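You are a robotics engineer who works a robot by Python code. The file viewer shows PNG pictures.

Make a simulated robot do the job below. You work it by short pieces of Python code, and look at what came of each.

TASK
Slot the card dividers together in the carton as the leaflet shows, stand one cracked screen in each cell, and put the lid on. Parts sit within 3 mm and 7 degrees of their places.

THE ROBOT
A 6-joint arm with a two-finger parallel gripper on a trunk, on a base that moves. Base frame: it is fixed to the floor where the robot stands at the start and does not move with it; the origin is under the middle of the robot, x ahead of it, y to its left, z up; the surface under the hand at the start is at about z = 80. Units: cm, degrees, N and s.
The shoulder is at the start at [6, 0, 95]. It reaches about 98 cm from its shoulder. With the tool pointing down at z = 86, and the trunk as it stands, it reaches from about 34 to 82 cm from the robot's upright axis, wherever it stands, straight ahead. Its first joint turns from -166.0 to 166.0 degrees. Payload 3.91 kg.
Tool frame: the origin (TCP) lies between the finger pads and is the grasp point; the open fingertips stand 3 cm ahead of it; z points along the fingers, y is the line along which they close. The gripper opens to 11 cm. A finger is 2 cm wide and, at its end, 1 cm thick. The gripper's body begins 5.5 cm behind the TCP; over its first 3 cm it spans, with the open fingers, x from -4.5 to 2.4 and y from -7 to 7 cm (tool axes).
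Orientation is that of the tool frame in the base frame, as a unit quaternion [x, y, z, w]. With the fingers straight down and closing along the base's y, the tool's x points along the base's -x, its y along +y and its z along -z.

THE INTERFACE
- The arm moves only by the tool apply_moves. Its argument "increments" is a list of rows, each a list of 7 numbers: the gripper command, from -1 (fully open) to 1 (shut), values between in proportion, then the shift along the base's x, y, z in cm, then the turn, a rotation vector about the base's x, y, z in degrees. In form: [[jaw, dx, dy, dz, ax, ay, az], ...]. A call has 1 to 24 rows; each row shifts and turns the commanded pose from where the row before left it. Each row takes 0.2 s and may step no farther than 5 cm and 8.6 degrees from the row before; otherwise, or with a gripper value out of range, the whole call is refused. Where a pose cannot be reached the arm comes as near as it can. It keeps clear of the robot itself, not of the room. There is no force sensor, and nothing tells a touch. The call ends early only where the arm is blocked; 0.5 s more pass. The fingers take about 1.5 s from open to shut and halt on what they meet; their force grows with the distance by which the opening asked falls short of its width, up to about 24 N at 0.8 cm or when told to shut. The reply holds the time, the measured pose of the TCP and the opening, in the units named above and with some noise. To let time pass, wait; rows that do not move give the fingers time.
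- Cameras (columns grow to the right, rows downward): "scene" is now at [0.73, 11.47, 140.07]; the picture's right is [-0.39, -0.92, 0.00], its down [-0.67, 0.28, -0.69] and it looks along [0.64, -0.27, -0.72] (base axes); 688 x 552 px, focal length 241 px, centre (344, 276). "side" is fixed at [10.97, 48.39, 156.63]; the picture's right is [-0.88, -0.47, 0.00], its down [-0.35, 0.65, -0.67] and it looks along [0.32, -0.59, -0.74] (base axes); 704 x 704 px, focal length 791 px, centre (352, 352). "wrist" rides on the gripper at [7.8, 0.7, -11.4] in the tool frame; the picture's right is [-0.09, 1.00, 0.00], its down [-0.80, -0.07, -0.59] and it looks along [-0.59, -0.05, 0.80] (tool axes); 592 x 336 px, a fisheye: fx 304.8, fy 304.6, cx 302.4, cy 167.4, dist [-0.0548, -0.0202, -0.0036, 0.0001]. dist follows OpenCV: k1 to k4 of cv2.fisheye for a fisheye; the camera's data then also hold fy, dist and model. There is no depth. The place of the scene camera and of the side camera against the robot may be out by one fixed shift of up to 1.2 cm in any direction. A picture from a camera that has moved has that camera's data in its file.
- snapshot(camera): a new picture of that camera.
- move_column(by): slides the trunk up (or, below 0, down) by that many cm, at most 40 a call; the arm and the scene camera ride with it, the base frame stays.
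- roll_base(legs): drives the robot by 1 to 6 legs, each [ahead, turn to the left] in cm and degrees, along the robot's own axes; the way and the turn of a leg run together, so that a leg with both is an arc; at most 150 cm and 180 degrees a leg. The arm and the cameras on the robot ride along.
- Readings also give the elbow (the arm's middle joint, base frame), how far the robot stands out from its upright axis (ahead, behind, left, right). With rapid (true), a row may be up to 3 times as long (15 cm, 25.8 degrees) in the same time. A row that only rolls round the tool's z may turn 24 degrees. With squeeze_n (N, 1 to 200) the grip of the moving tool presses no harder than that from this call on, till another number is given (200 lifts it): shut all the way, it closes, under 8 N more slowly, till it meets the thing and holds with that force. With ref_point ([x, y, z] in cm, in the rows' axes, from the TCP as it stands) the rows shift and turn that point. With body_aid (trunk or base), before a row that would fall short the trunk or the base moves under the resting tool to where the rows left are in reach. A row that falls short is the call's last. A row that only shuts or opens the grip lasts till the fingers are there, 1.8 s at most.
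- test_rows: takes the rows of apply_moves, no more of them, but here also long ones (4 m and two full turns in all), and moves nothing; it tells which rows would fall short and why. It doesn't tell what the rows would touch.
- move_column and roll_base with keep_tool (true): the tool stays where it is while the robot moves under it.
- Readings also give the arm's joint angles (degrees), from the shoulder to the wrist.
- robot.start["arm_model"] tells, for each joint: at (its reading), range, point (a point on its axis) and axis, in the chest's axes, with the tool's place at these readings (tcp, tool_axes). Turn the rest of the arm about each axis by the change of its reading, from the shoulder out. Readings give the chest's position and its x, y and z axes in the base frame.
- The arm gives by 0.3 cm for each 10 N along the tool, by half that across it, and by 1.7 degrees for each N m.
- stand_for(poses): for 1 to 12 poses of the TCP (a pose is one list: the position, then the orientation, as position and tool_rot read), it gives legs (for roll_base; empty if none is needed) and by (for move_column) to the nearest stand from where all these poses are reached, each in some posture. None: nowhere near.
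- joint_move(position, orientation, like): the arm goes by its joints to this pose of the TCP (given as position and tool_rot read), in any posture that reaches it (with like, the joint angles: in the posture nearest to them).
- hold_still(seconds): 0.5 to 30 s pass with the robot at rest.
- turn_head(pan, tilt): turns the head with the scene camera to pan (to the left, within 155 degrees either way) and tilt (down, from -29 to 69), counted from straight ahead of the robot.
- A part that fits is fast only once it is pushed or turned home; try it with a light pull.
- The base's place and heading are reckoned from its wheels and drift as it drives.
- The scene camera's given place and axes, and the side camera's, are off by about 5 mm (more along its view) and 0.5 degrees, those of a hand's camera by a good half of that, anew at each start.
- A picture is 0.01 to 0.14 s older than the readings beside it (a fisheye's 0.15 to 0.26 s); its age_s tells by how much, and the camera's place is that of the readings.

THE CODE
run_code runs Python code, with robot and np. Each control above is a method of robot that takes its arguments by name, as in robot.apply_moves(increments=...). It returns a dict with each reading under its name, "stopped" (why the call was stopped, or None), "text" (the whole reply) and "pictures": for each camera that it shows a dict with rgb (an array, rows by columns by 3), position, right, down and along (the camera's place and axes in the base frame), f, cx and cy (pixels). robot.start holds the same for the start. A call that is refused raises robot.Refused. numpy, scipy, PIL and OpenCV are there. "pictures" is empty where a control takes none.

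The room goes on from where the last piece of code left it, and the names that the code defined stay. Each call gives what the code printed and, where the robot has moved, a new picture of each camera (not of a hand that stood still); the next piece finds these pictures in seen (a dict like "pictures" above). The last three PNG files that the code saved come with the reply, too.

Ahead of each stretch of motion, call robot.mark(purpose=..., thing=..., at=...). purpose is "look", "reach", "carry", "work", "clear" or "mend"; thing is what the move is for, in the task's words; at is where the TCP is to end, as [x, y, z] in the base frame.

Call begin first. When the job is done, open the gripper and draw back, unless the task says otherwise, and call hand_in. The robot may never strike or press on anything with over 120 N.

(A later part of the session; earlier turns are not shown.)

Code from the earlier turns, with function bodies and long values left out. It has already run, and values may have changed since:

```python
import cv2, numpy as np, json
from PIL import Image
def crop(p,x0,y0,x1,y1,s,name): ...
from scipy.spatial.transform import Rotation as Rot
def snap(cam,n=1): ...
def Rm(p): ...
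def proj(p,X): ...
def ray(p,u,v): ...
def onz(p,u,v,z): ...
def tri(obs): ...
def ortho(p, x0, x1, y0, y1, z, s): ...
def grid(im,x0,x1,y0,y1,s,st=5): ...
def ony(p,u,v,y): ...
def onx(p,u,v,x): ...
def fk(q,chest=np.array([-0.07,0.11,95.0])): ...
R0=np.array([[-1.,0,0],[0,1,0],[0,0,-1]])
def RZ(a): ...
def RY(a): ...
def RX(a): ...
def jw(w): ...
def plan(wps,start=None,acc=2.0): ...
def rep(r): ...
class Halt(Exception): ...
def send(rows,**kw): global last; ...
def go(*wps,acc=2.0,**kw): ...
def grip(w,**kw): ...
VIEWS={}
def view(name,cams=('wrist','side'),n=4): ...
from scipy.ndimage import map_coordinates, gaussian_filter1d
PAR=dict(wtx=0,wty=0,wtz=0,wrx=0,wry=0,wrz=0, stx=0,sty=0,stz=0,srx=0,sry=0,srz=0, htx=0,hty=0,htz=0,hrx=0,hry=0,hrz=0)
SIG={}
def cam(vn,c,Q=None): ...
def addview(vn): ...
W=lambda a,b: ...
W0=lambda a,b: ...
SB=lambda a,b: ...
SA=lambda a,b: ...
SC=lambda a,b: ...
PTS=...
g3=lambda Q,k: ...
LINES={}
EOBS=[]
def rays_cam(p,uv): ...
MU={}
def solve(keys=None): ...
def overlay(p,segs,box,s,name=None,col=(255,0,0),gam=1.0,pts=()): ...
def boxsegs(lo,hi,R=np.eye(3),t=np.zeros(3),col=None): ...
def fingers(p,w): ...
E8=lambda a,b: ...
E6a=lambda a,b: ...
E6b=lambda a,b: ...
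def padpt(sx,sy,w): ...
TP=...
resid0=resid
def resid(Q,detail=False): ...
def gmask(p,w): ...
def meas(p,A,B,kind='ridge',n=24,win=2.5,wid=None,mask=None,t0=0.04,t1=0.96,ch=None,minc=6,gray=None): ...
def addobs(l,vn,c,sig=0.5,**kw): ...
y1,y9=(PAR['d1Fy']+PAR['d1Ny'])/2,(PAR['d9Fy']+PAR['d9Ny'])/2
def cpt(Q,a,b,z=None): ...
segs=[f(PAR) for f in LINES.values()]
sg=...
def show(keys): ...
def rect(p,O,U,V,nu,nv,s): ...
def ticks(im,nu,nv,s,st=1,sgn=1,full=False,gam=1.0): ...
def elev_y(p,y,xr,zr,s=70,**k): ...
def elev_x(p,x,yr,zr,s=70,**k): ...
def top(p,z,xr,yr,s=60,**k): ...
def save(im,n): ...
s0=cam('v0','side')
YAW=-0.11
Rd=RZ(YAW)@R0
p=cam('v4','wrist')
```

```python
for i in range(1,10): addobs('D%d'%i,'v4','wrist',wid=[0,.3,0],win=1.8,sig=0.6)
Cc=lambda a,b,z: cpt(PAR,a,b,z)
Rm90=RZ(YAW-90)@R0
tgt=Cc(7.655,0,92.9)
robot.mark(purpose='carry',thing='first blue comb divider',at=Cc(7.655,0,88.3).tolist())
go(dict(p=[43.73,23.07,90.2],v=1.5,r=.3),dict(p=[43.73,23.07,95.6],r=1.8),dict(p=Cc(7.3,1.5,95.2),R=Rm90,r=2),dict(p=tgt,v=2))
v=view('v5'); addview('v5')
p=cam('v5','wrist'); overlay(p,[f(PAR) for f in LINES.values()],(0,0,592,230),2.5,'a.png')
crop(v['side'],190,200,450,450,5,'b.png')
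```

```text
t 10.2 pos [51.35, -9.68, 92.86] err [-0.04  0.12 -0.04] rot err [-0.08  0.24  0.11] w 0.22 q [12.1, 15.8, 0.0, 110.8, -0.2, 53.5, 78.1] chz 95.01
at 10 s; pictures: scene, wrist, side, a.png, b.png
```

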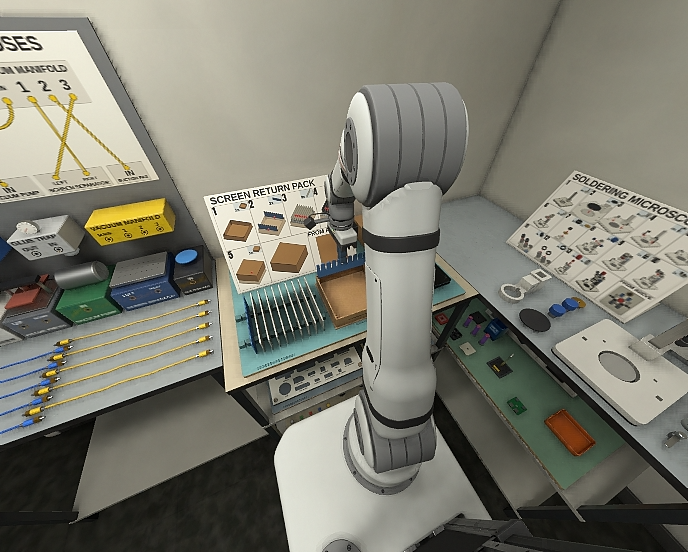

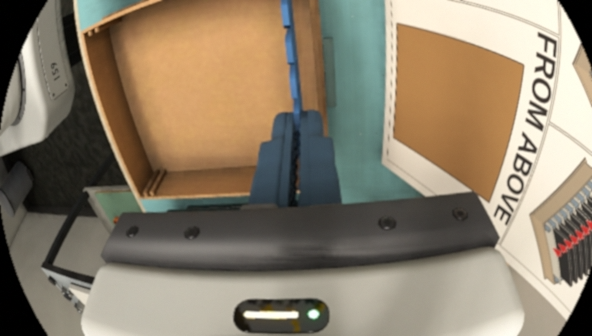

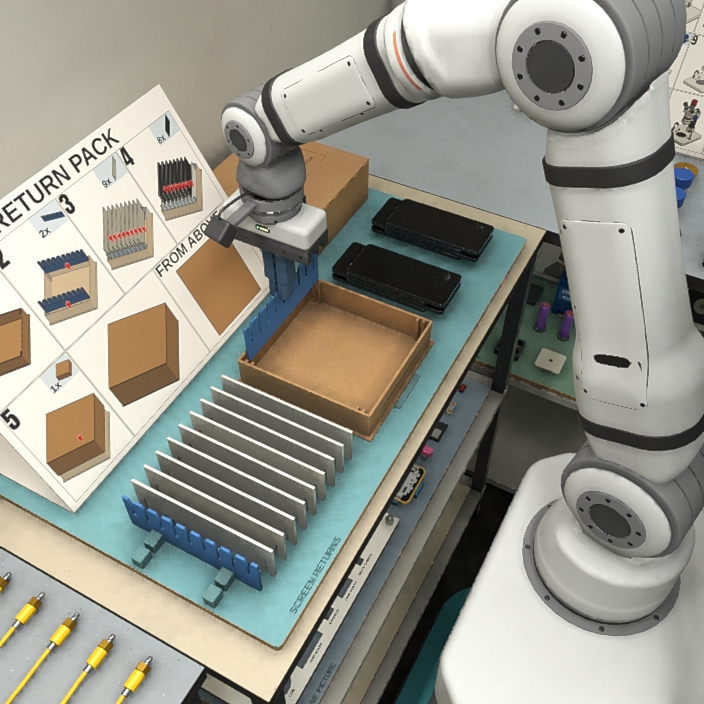

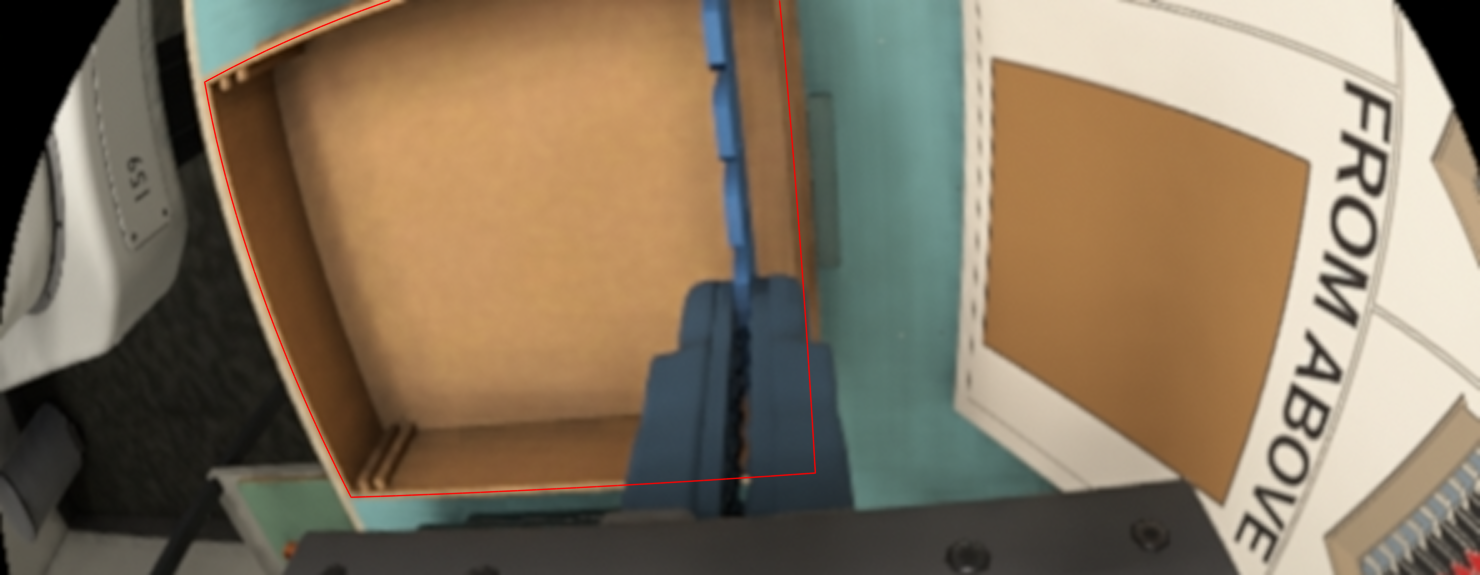

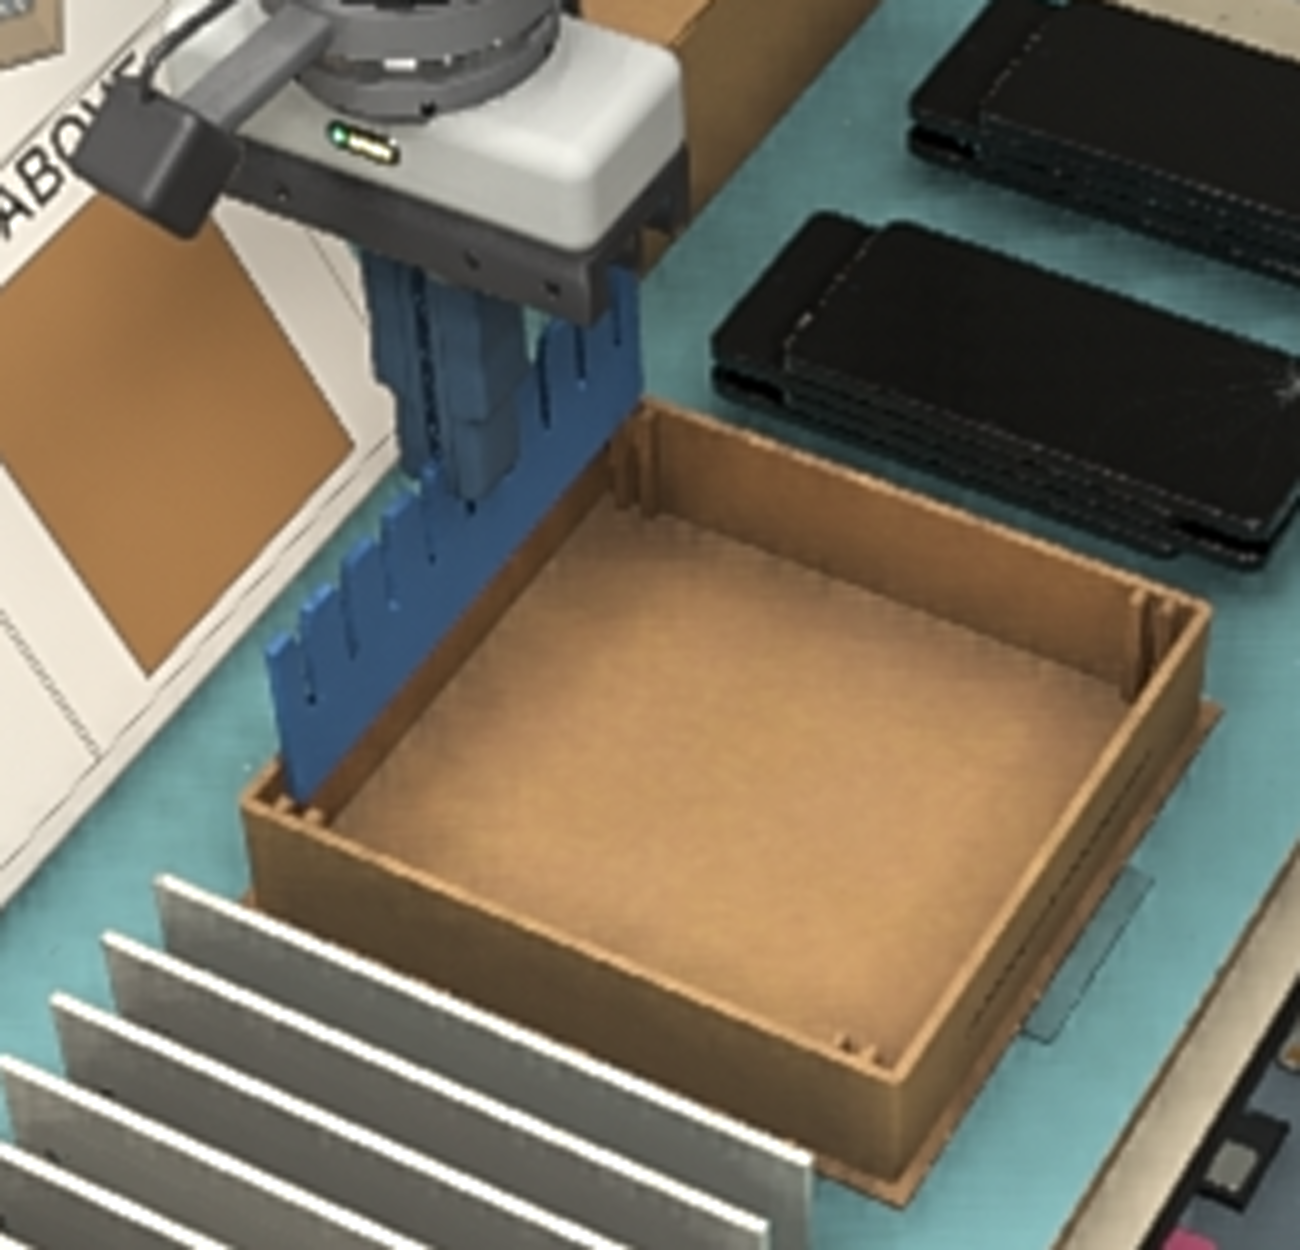

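```python
def cobs(vn,ls=('CN','CF','CR','CL'),win=2.5):
    return [addobs(l,vn,'wrist',wid=[.3,0,0] if l in('CN','CF') else [0,.3,0],win=win,ch=[1,0,0],minc=4,sig=0.8) for l in ls]
print(cobs('v5',('CF','CR','CL')))
PTS['cNL'].append(('v5','wrist',W(207,83))); PTS['cNR'].append(('v5','wrist',W(351,494)))
EOBS[:]=[o for o in EOBS if (o['l'],o['v']) not in [('CR','v3'),('CR','v2')]]
def addview(vn):
    for k in 'xyz':
        PAR.setdefault(vn+'_t'+k,0); SIG[vn+'_t'+k]=0.06; PAR.setdefault(vn+'_r'+k,0); SIG[vn+'_r'+k]=0.1
for vn in VIEWS: addview(vn)
sg=solve()
for k in ['wt','wr','st','sr']: print(k,g3(PAR,k),g3(sg,k))
for vn,v in VIEWS.items():
    print(vn,g3(PAR,vn+'_t'),g3(PAR,vn+'_r'),'reading',np.array(v['rd']['position'])-v['cmd']['p'],np.degrees(Rot.from_matrix(Rot.from_quat(v['rd']['tool_rot']).as_matrix()@v['cmd']['R'].T).as_rotvec()))
show(['Cx','Cy','Ca','CLx','CLy','Cz','dz']);print([(round(float(PAR['D%da'%i]),2),round(float(PAR['D%db'%i]),2)) for i in range(1,10)])
print({k:(round(float(v.mean()),2),round(float(v.std()),2)) for k,v in resid(PAR,True).items() if k[0] in LINES and (abs(v.mean())>0.15 or v.std()>0.3)})
p=cam('v5','wrist'); s=cam('v5','side')
segs=boxsegs([-8.35,-.175,2],[8.35,.175,7],p['Rt'],p['pt'])
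a=overlay(s,segs,(230,310,290,380),11); b=overlay(s,segs,(285,235,345,305),11); save(np.hstack([a,b]),'a.png')
save(elev_x(s,p['pt'][0]-.175,(-20,0.5),(83,93),66),'b.png')
save(top(p,p['pt'][2]-2,(49,54),(-12,-2),120),'c.png')
```

```text
[(0, None), (15, 1.28), (7, 1.21)]
wt [ 0.06  0.32 -0.04] [0.04 0.02 0.08]
wr [0.21 0.11 0.19] [0.06 0.08 0.09]
st [-0.56  0.02  0.43] [0.26 0.16 0.25]
sr [-0.02  0.03  0.09] [0.13 0.15 0.12]
v0 [0.02 0.04 0.01] [ 0.08 -0.01 -0.01] reading [ 0.02  0.01 -0.04] [0.   0.11 0.  ]
v1 [-0.01 -0.02 -0.01] [-0.11 -0.03 -0.03] reading [-0.18  0.01 -0.12] [-0.11  0.11 -0.11]
v2 [-0.   -0.06 -0.03] [-0.07  0.   -0.03] reading [-0.05 -0.08  0.1 ] [-0.11  0.11 -0.11]
v3 [-0.    0.01  0.03] [-0.01  0.01  0.  ] reading [ 0.   -0.06  0.09] [ 0.    0.11 -0.11]
v4 [ 0.    0.03 -0.04] [0.03 0.05 0.04] reading [ 0.06 -0.07 -0.05] [0.   0.11 0.11]
v5 [ 0.   -0.01  0.03] [-0.01  0.02  0.02] reading [-0.04  0.12 -0.04] [-0.08  0.24  0.11]
{'Cx': (43.725, 0.06), 'Cy': (-9.782, 0.04), 'Ca': (-0.11, 0.12), 'CLx': (17.891, 0.04), 'CLy': (17.117, 0.04), 'Cz': (85.151, 0.1), 'dz': (86.364, 0.1)}
[(2.55, 2.51), (4.6, 4.56), (6.65, 6.61), (8.7, 8.66), (10.75, 10.71), (12.8, 12.77), (14.86, 14.81), (16.91, 16.87), (18.96, 18.92)]
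{}
at 10 s; pictures: a.png, b.png, c.png
```

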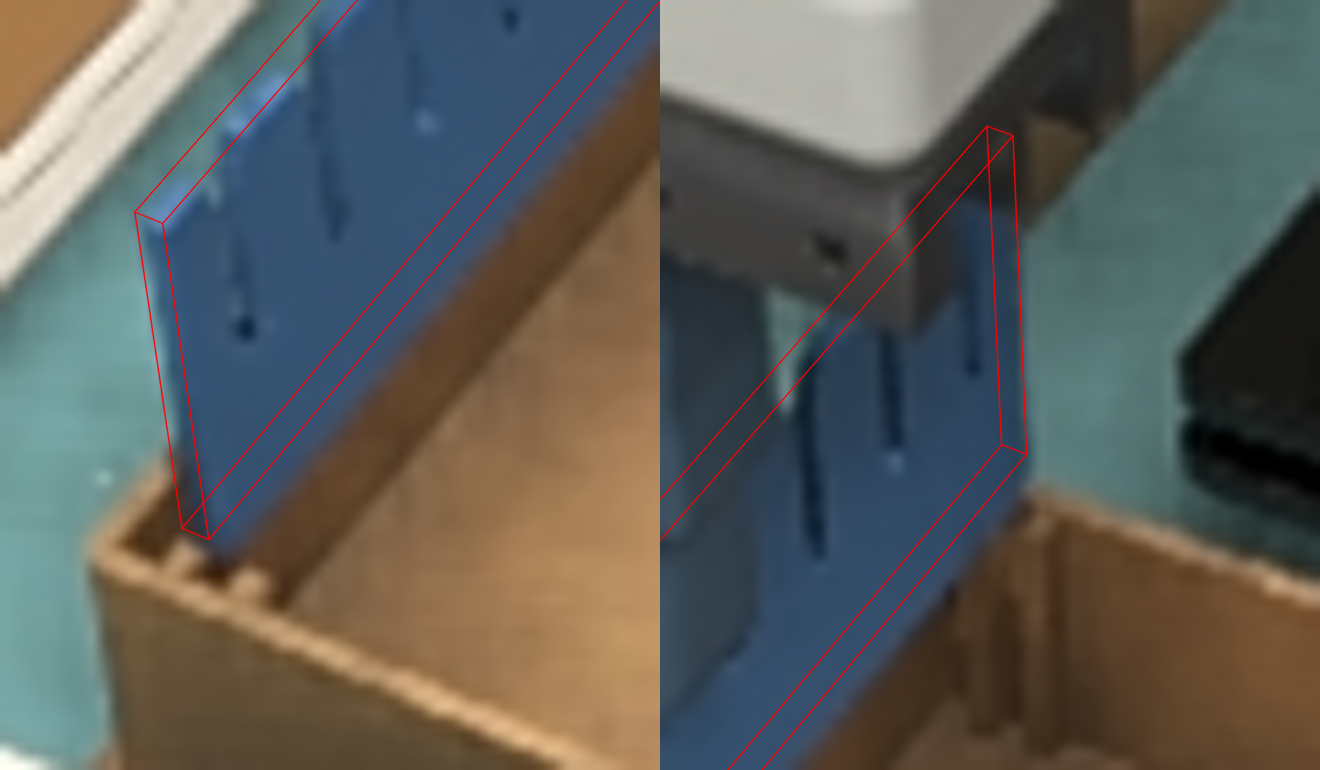

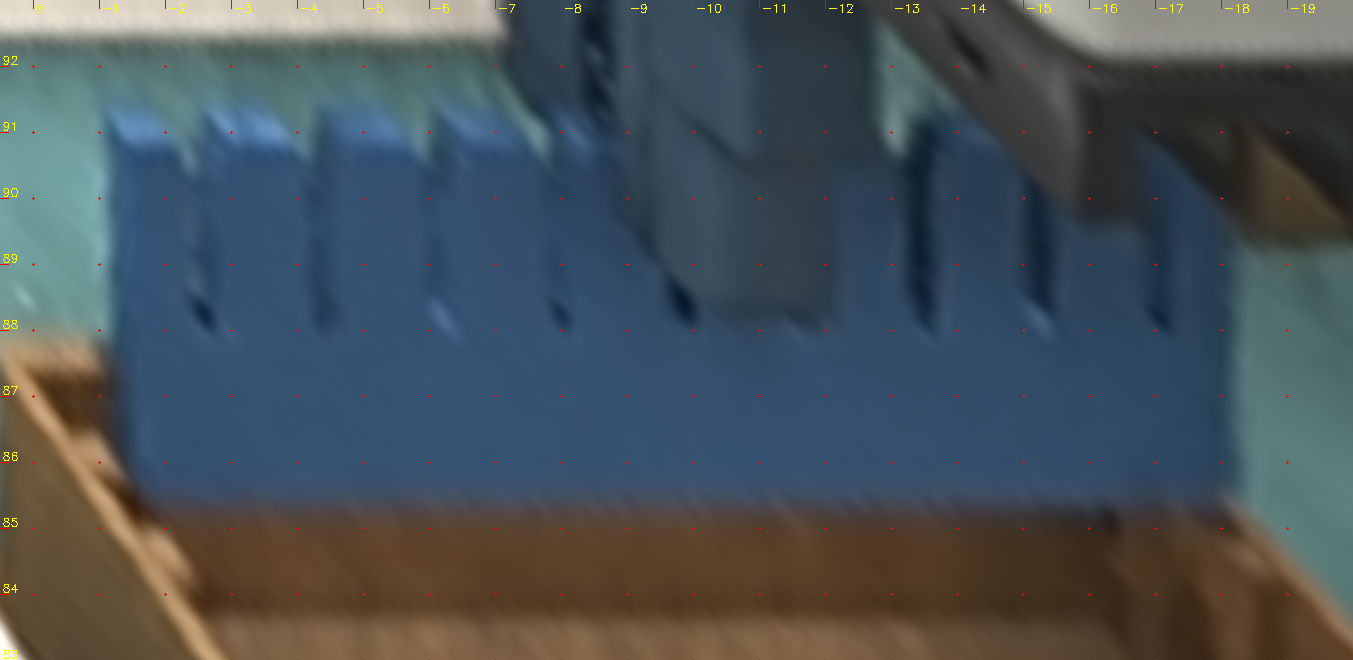

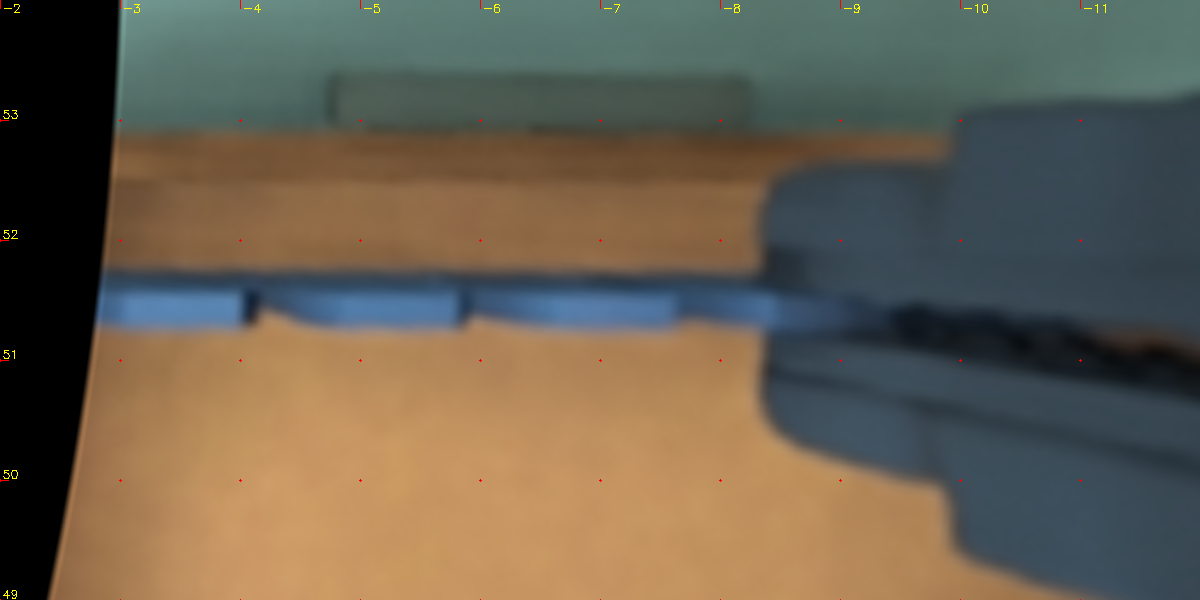

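```python
t=Cc(7.66,0.01,0)
go(dict(p=[t[0],t[1],91.6],v=0.6),dict(p=[t[0],t[1],88.45],v=1.0))
v=view('v6'); addview('v6')
p=cam('v6','wrist'); s=cam('v6','side')
save(np.vstack([elev_x(s,p['pt'][0]-.15,(-20,0.5),(80,89),66)]),'a.png')
crop(v['side'],210,230,390,400,7,'b.png')
save(top(p,p['pt'][2]-2,(49,54),(-12,-2),120),'c.png')
```

```text
t 11.7 pos [51.44, -9.75, 88.57] err [0.06 0.04 0.12] rot err [-0.08  0.24  0.11] w 0.22 q [12.0, 19.4, 0.0, 113.4, -0.2, 47.4, 78.1] chz 95.02
at 12 s; pictures: scene, wrist, side, a.png, b.png, c.png
```

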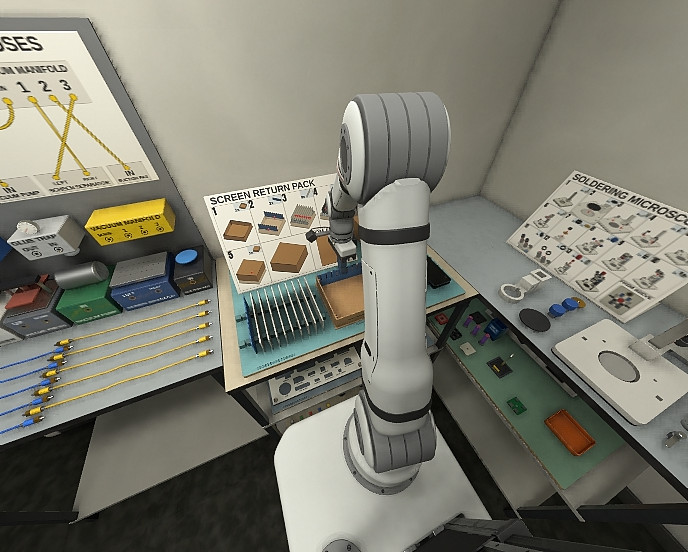

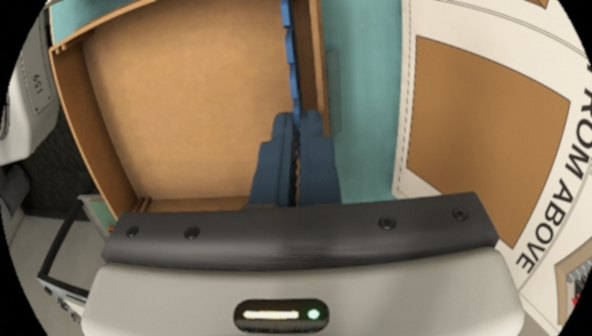

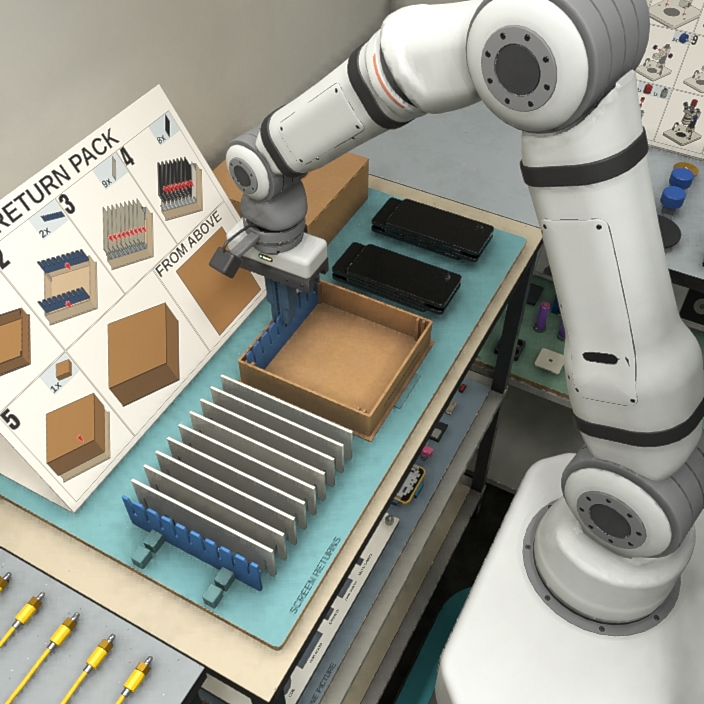

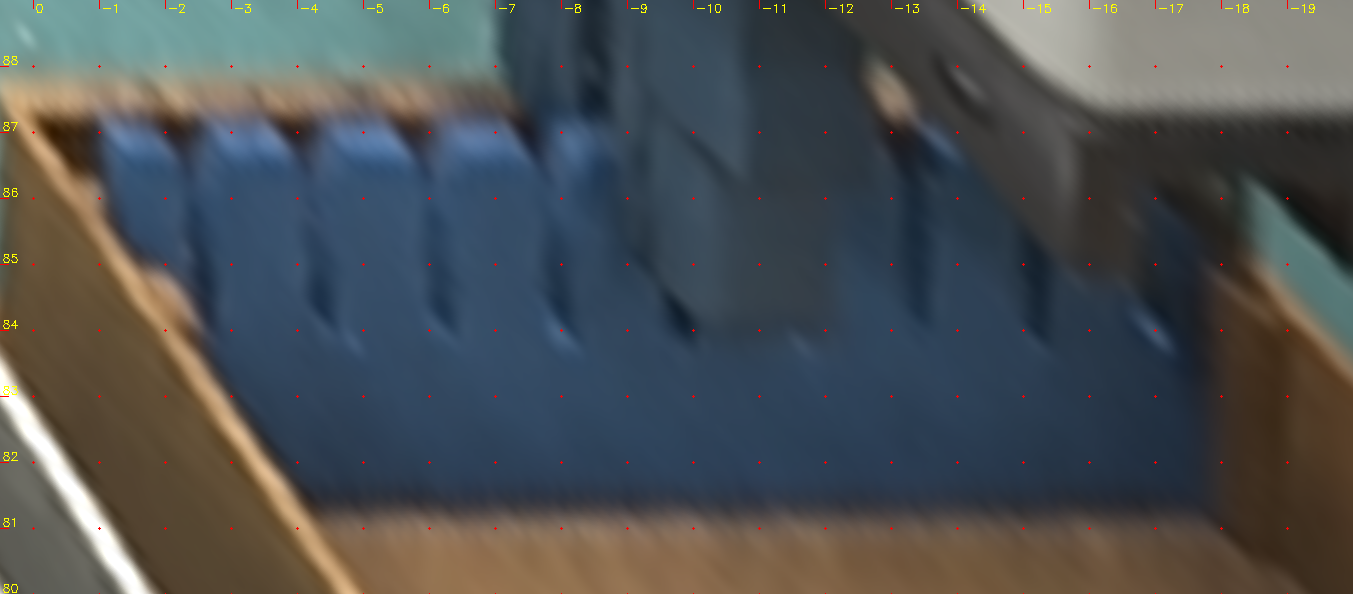

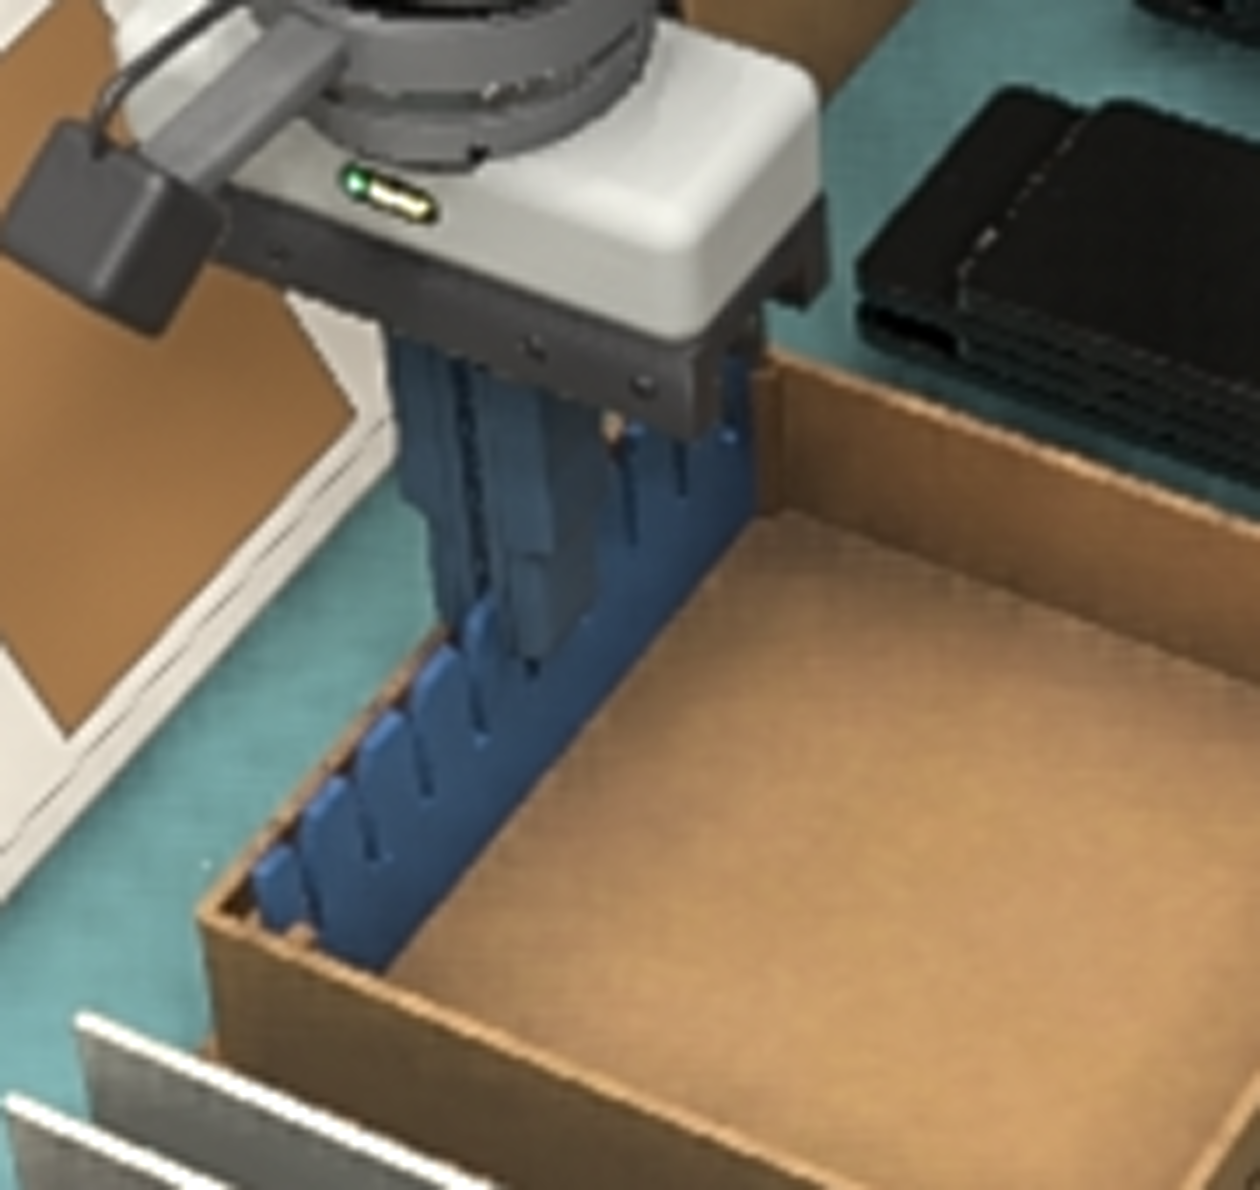

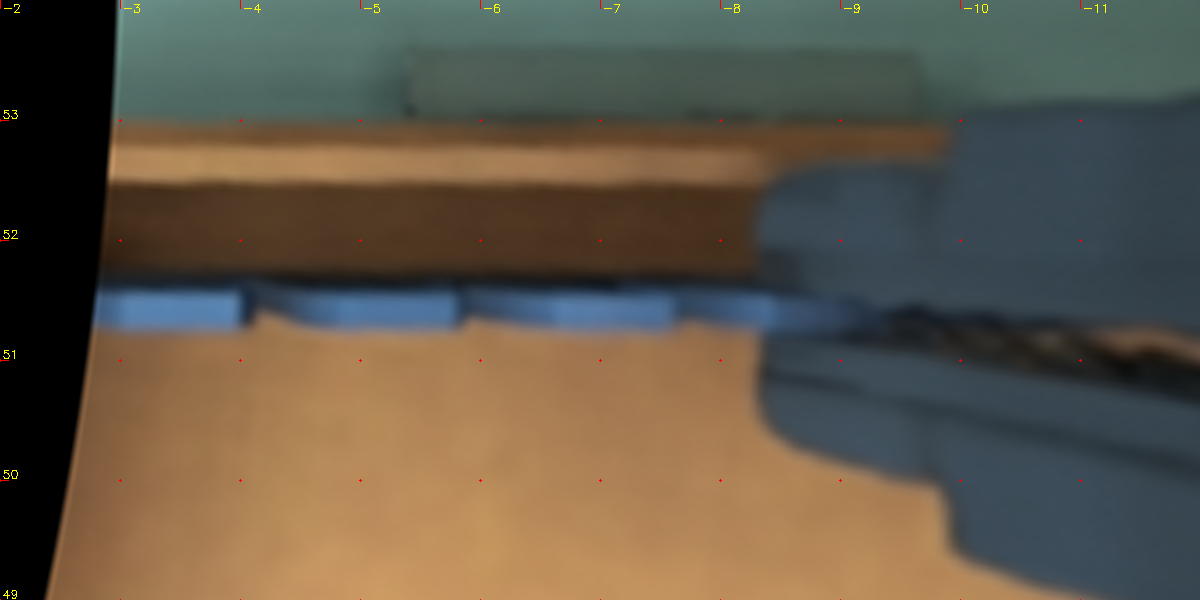

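```python
robot.mark(purpose='work',thing='first blue comb divider: press home',at=[t[0],t[1],88.2])
go(dict(p=[t[0],t[1],88.2],v=0.5))
v=view('v7'); addview('v7')
def shift(a,b,box):
    x0,y0,x1,y1=box; A=a['f32'][y0:y1,x0:x1].mean(2).astype(np.float32); B=b['f32'][y0:y1,x0:x1].mean(2).astype(np.float32)
    w=np.eye(2,3,dtype=np.float32)
    try: cc,w=cv2.findTransformECC(A,B,w,cv2.MOTION_TRANSLATION,(3,100,1e-6),None,1)
    except Exception as e: return None
    return w[:,2].round(2),round(cc,3)
a,b=VIEWS['v6'],VIEWS['v7']
print('comb',shift(a['side'],b['side'],(256,338,270,360)),'hand',shift(a['side'],b['side'],(262,245,325,285)),'wrist scene',shift(a['wrist'],b['wrist'],(400,30,560,190)),'wrist comb',shift(a['wrist'],b['wrist'],(282,3,298,90)))
crop(v['side'],210,230,390,400,7,'b.png')
```

```text
t 12.2 pos [51.44, -9.75, 88.56] err [0.06 0.04 0.36] rot err [-0.08  0.24  0.11] w 0.22 q [12.0, 19.4, 0.0, 113.4, -0.2, 47.3, 78.1] chz 95.02  
comb (array([0.06, 0.01], dtype=float32), 0.985) hand (array([0.22, 0.13], dtype=float32), 0.997) wrist scene (array([-0.02, -0.06], dtype=float32), 1.0) wrist comb (array([0.01, 0.01], dtype=float32), 1.0)
at 12 s; pictures: scene, wrist, side, b.png
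```

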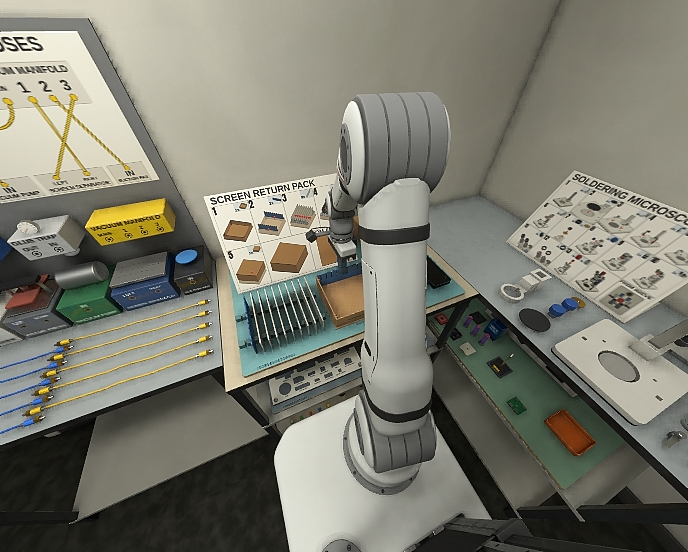

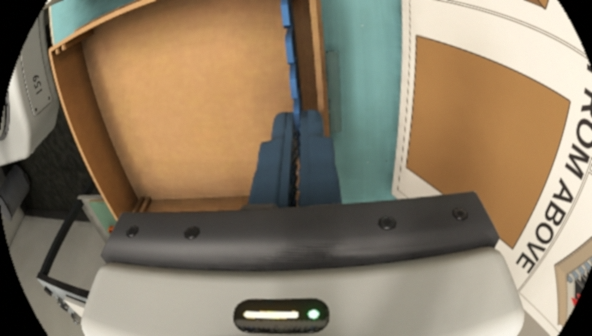

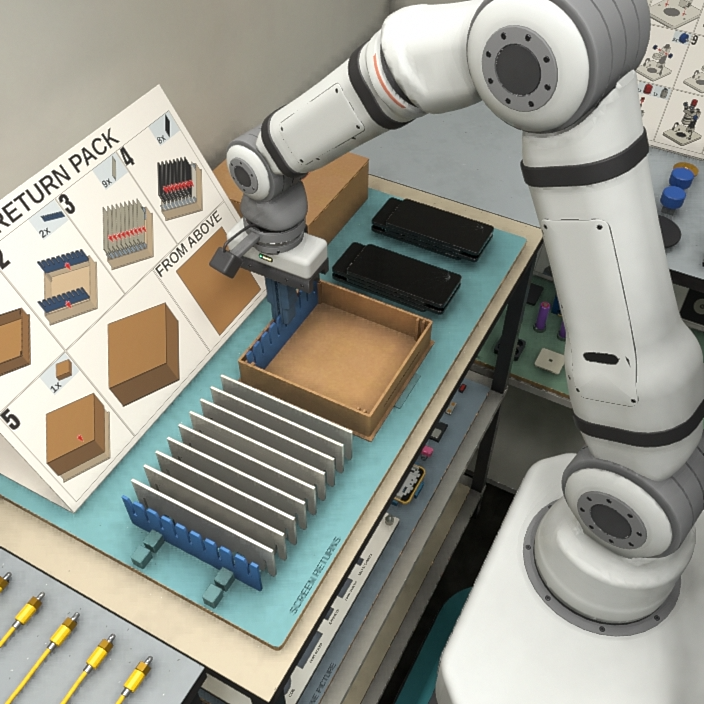

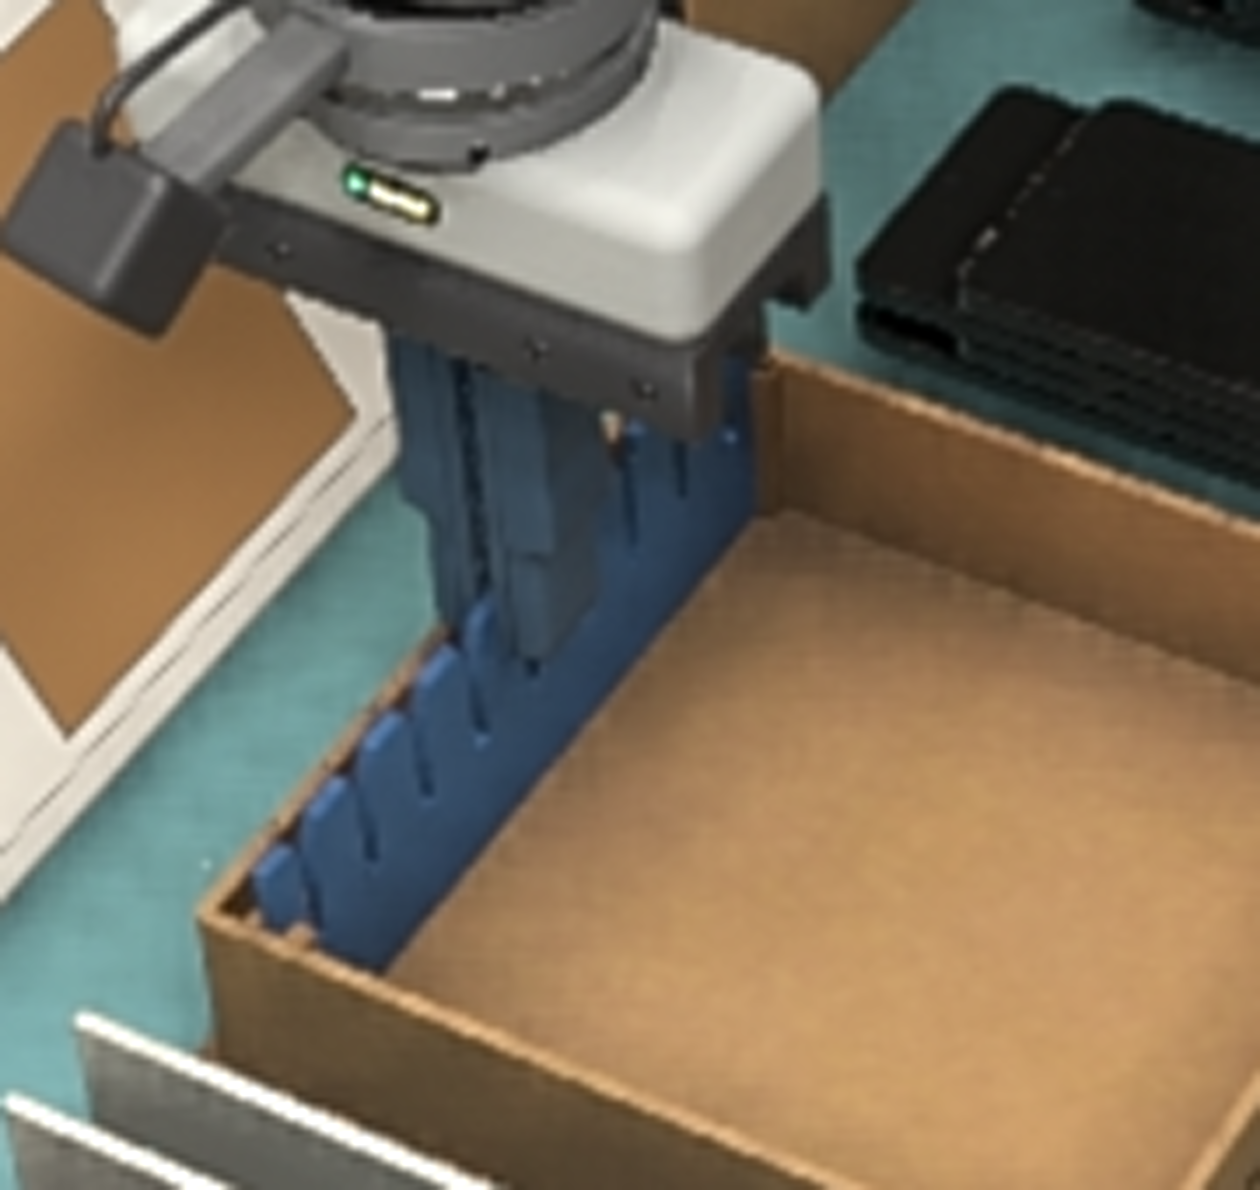

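```python
robot.mark(purpose='work',thing='first blue comb divider: light pull',at=[t[0],t[1],88.75])
go(dict(p=[t[0],t[1],88.75],v=0.5))
v=view('v8'); addview('v8')
a,b=VIEWS['v6'],VIEWS['v8']
print('comb',shift(a['side'],b['side'],(256,338,270,360)),'hand',shift(a['side'],b['side'],(262,245,325,285)),'wrist scene',shift(a['wrist'],b['wrist'],(400,30,560,190)),'wrist comb',shift(a['wrist'],b['wrist'],(282,3,298,90)))
```

```text
t 13.5 pos [51.53, -9.72, 88.81] err [0.15 0.07 0.06] rot err [-0.08  0.24  0.11] w 0.22 q [12.0, 19.2, 0.0, 113.3, -0.2, 47.7, 78.1] chz 95.0  
comb None hand (array([-0.28, -1.32], dtype=float32), 0.986) wrist scene (array([-1.24, -0.73], dtype=float32), 0.993) wrist comb (array([ 0.02, -0.01], dtype=float32), 0.999)
at 14 s; pictures: scene, wrist, side
```

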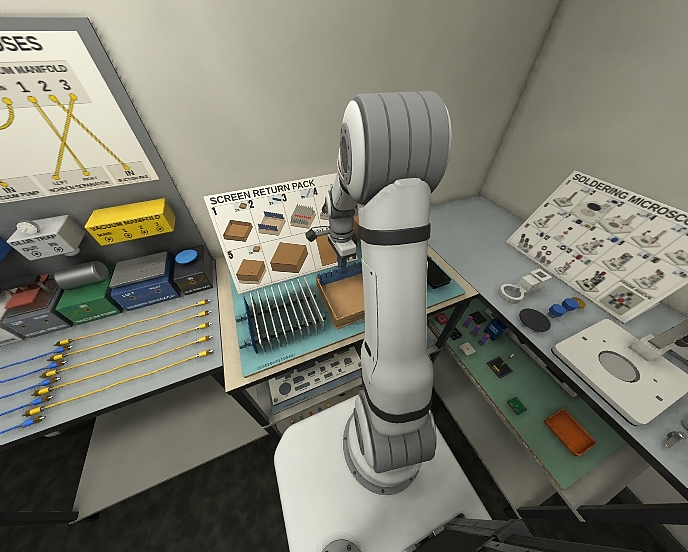

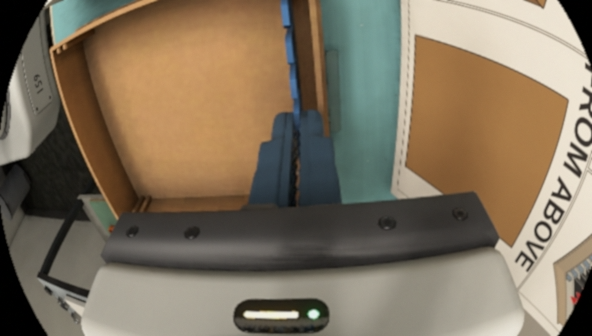

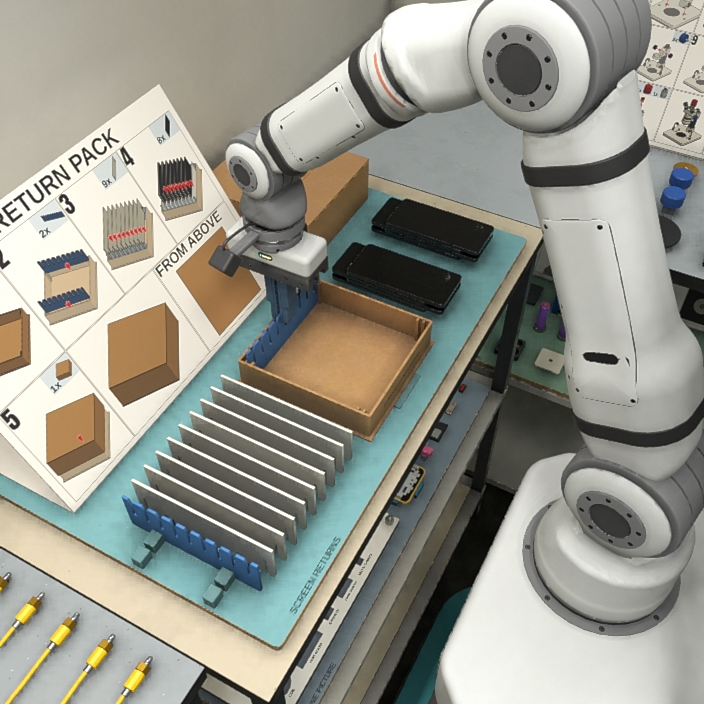

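```python
for vn in ['v6','v7']:
    for k in 'z': SIG[vn+'_t'+k]=0.5
print(cobs('v6',('CN','CF','CL')),cobs('v8',('CN','CF','CL')))
# floor junction lines, mat edge, comb tops
PAR.update(Fz=81.3,Mz=81.0,Mxa=31.0,Mxb=31.0,My1=25.5,My2=25.5,K1y=21.0,K2y=23.05,Kz=86.3,Gz=81.3,Gx=0.6,Gy=0.6)
hx=lambda Q:Q['CLx']/2-.15; hy=lambda Q:Q['CLy']/2-.15
LINES['FF']=lambda Q:(cpt(Q,hx(Q),-7.5,Q['Fz']),cpt(Q,hx(Q),5,Q['Fz']))
LINES['FR']=lambda Q:(cpt(Q,-6,-hy(Q),Q['Fz']),cpt(Q,6.5,-hy(Q),Q['Fz']))
LINES['K1']=lambda Q:(np.array([35.5,Q['K1y']+.016,Q['Kz']]),np.array([52,Q['K1y']-.016,Q['Kz']]))
LINES['K2']=lambda Q:(np.array([35.5,Q['K2y']+.016,Q['Kz']]),np.array([52,Q['K2y']-.016,Q['Kz']]))
for vn,c in [('v0','side'),('v0','wrist'),('v1','wrist'),('v2','wrist')]:
    print(vn,c,addobs('FF',vn,c,kind='0',ch=[1,0,0],minc=4,win=2,sig=.8),addobs('FR',vn,c,kind='0',ch=[1,0,0],minc=3,win=2,sig=.8))
for vn,c in [('v0','side'),('v2','wrist'),('v3','wrist')]:
    print(vn,c,[addobs(l,vn,c,wid=[0,.3,0],ch=[0,0,1],minc=25,win=2,sig=.8,n=50) for l in ('K1','K2')])
sg=solve()
show(['Cx','Cy','Ca','CLx','CLy','Cz','dz','Fz','Kz','K1y','K2y'])
for vn in ['v5','v6','v8']: print(vn,g3(PAR,vn+'_t'),g3(PAR,vn+'_r'))
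print({k:(round(float(v.mean()),2),round(float(v.std()),2)) for k,v in resid(PAR,True).items() if k[0] in LINES and (abs(v.mean())>0.15 or v.std()>0.3)})
s0=cam('v0','side')
a=overlay(s0,[],(345,395,405,455),11); b=overlay(s0,[],(395,305,455,365),11); save(np.hstack([a,b]),'a.png')
save(np.vstack([elev_x(s0,PAR['Cx']-PAR['CLx']/2-.15,(-20,1),(79.5,86),66),elev_y(s0,PAR['Cy']+PAR['CLy']/2+.15,(33,54),(79.5,86),66)]),'b.png')
save(elev_y(cam('v2','wrist'),PAR['Cy']+PAR['CLy']/2+.15,(33,54),(79.5,86),66),'c.png')
```

```text
[(21, 1.35), (8, 1.04), (11, 1.16)] [(21, 1.33), (7, 1.09), (10, 1.19)]
v0 side (24, None) (24, None)
v0 wrist (24, None) (0, None)
v1 wrist (13, None) (24, None)
v2 wrist (24, None) (24, None)
v0 side [(33, 1.1), (27, 1.11)]
v2 wrist [(22, 1.19), (0, None)]
v3 wrist [(10, 1.09), (4, 1.07)]
code8:82: RuntimeWarning: invalid value encountered in sqrt
  PAR.update(zip(keys,s.x)); cov=np.linalg.pinv(s.jac.T@s.jac); return dict(zip(keys,np.sqrt(np.diag(cov))))
{'Cx': (43.699, 0.03), 'Cy': (-9.773, 0.04), 'Ca': (-0.126, 0.1), 'CLx': (17.892, 0.03), 'CLy': (17.107, 0.03), 'Cz': (85.168, 0.09), 'dz': (86.382, 0.09), 'Fz': (81.266, 0.09), 'Kz': (86.386, 0.09), 'K1y': (21.0, 0.04), 'K2y': (23.041, 0.04)}
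v5 [-0.   -0.01  0.03] [-0.01  0.02  0.02]
v6 [ 0.   -0.    0.17] [-0.    0.    0.01]
v8 [ 0.02 -0.    0.01] [-0.    0.01  0.  ]
{}
at 14 s; pictures: a.png, b.png, c.png
```

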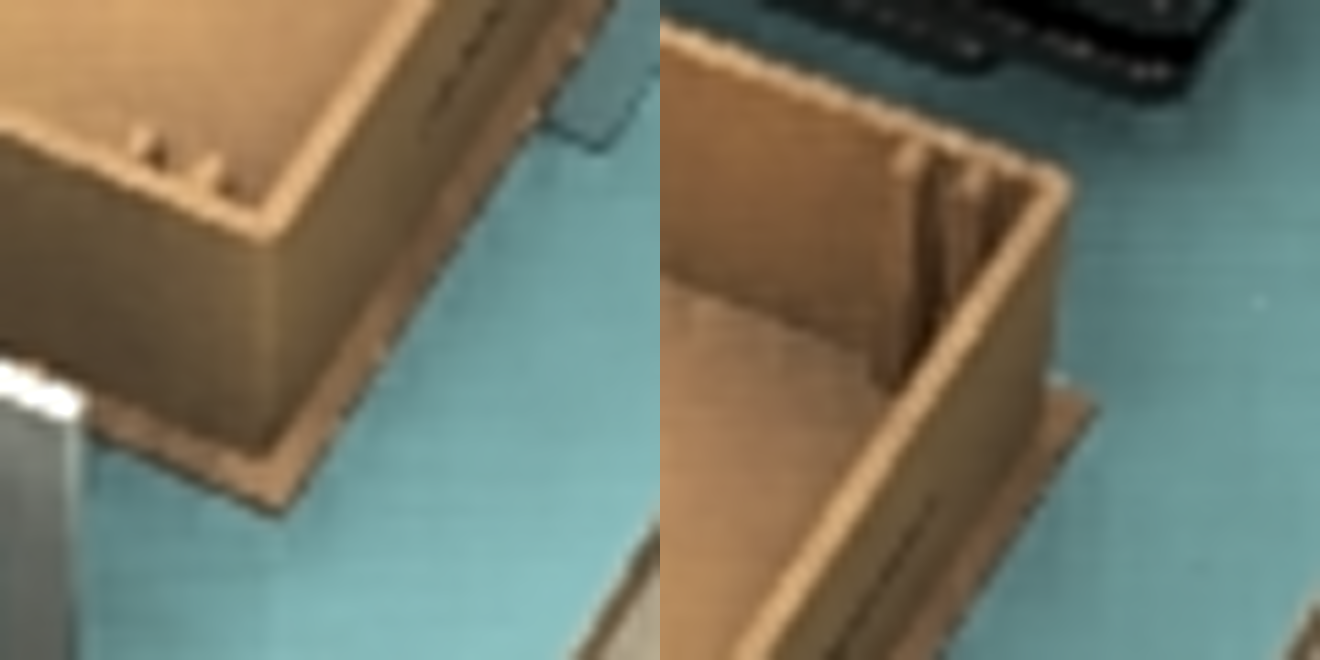

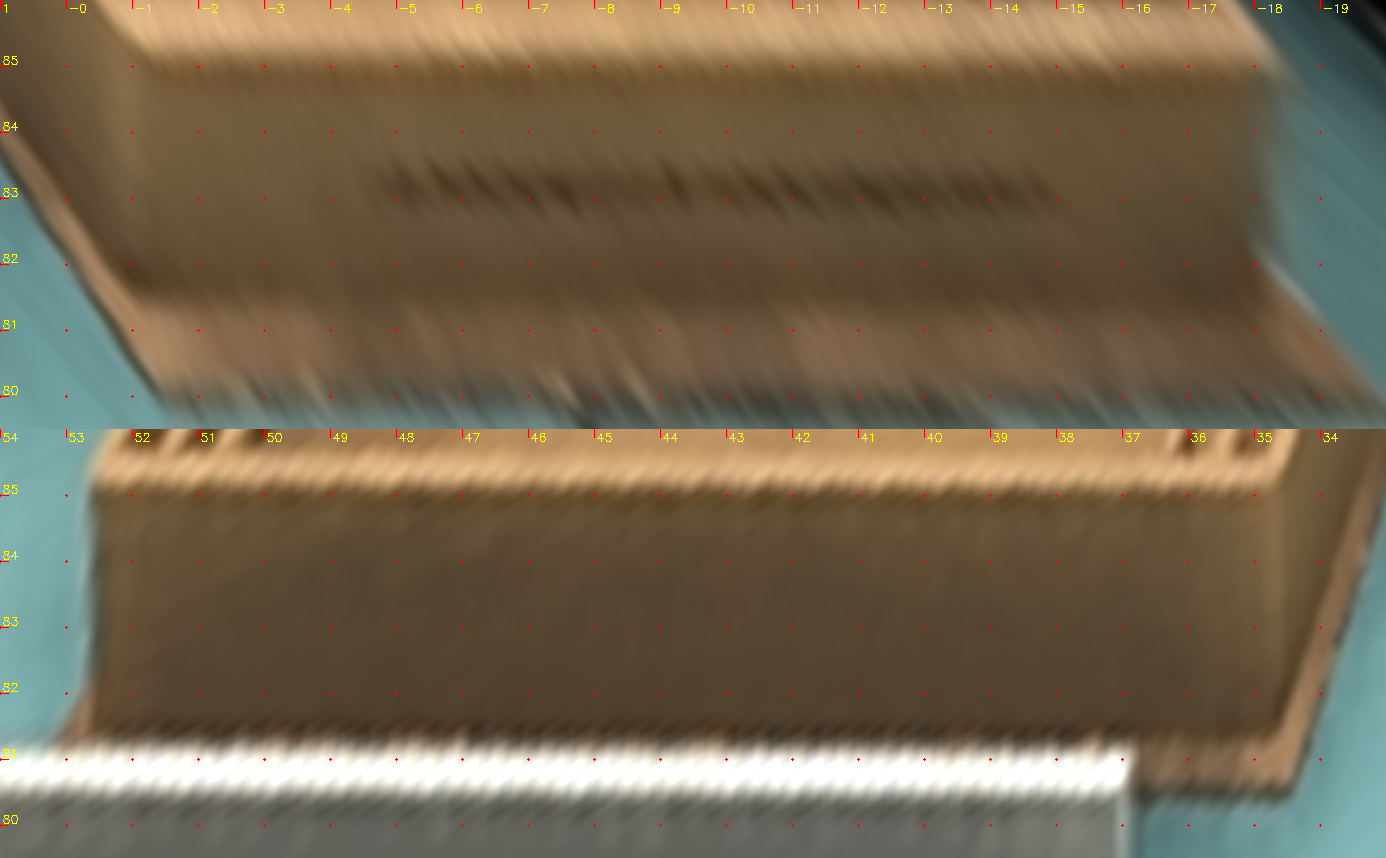

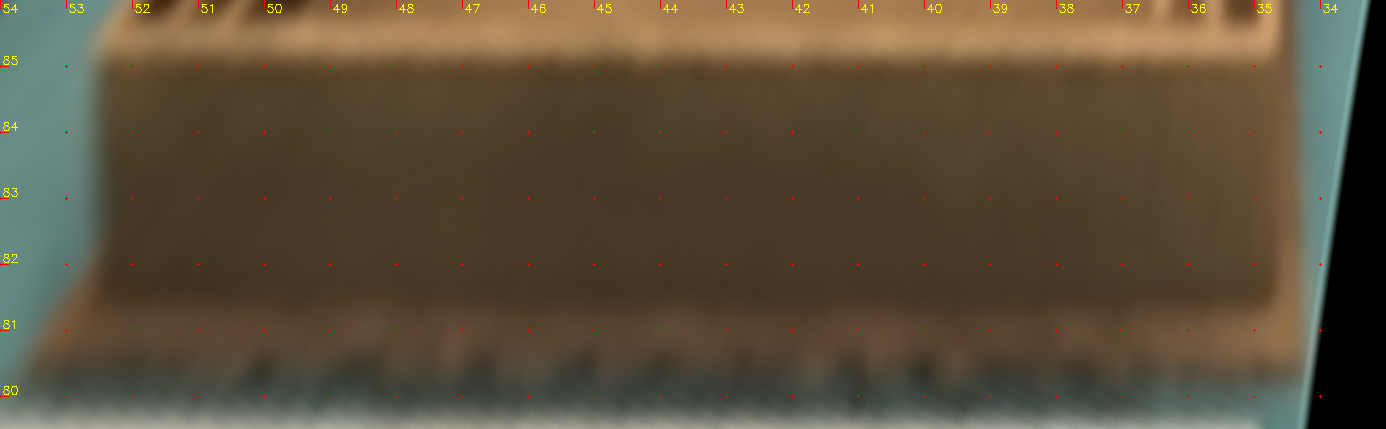

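```python
ims=[]
for vn in ['v4','v5','v6','v8']:
    p=cam(vn,'wrist')
    segs=[(p['pt']+p['Rt']@[x,-.3,1.96],p['pt']+p['Rt']@[x,.3,1.96]) for x in [2.1,3.3,3.9,5.1,5.7]]
    ims.append(overlay(p,segs,(265,0,315,130),7,gam=0.7))
save(np.hstack(ims),'a.png')
ims=[]
for vn in ['v6','v8']:
    s=cam(vn,'side'); x=PAR['Cx']+7.655-.15
    ims.append(overlay(s,[([x,-1.4,PAR['Fz']],[x,-18.2,PAR['Fz']]),([x,-1.4,86.39],[x,-18.2,86.39])],(235,290,305,380),10))
save(np.hstack(ims),'b.png')
```

```text
at 14 s; pictures: a.png, b.png
```

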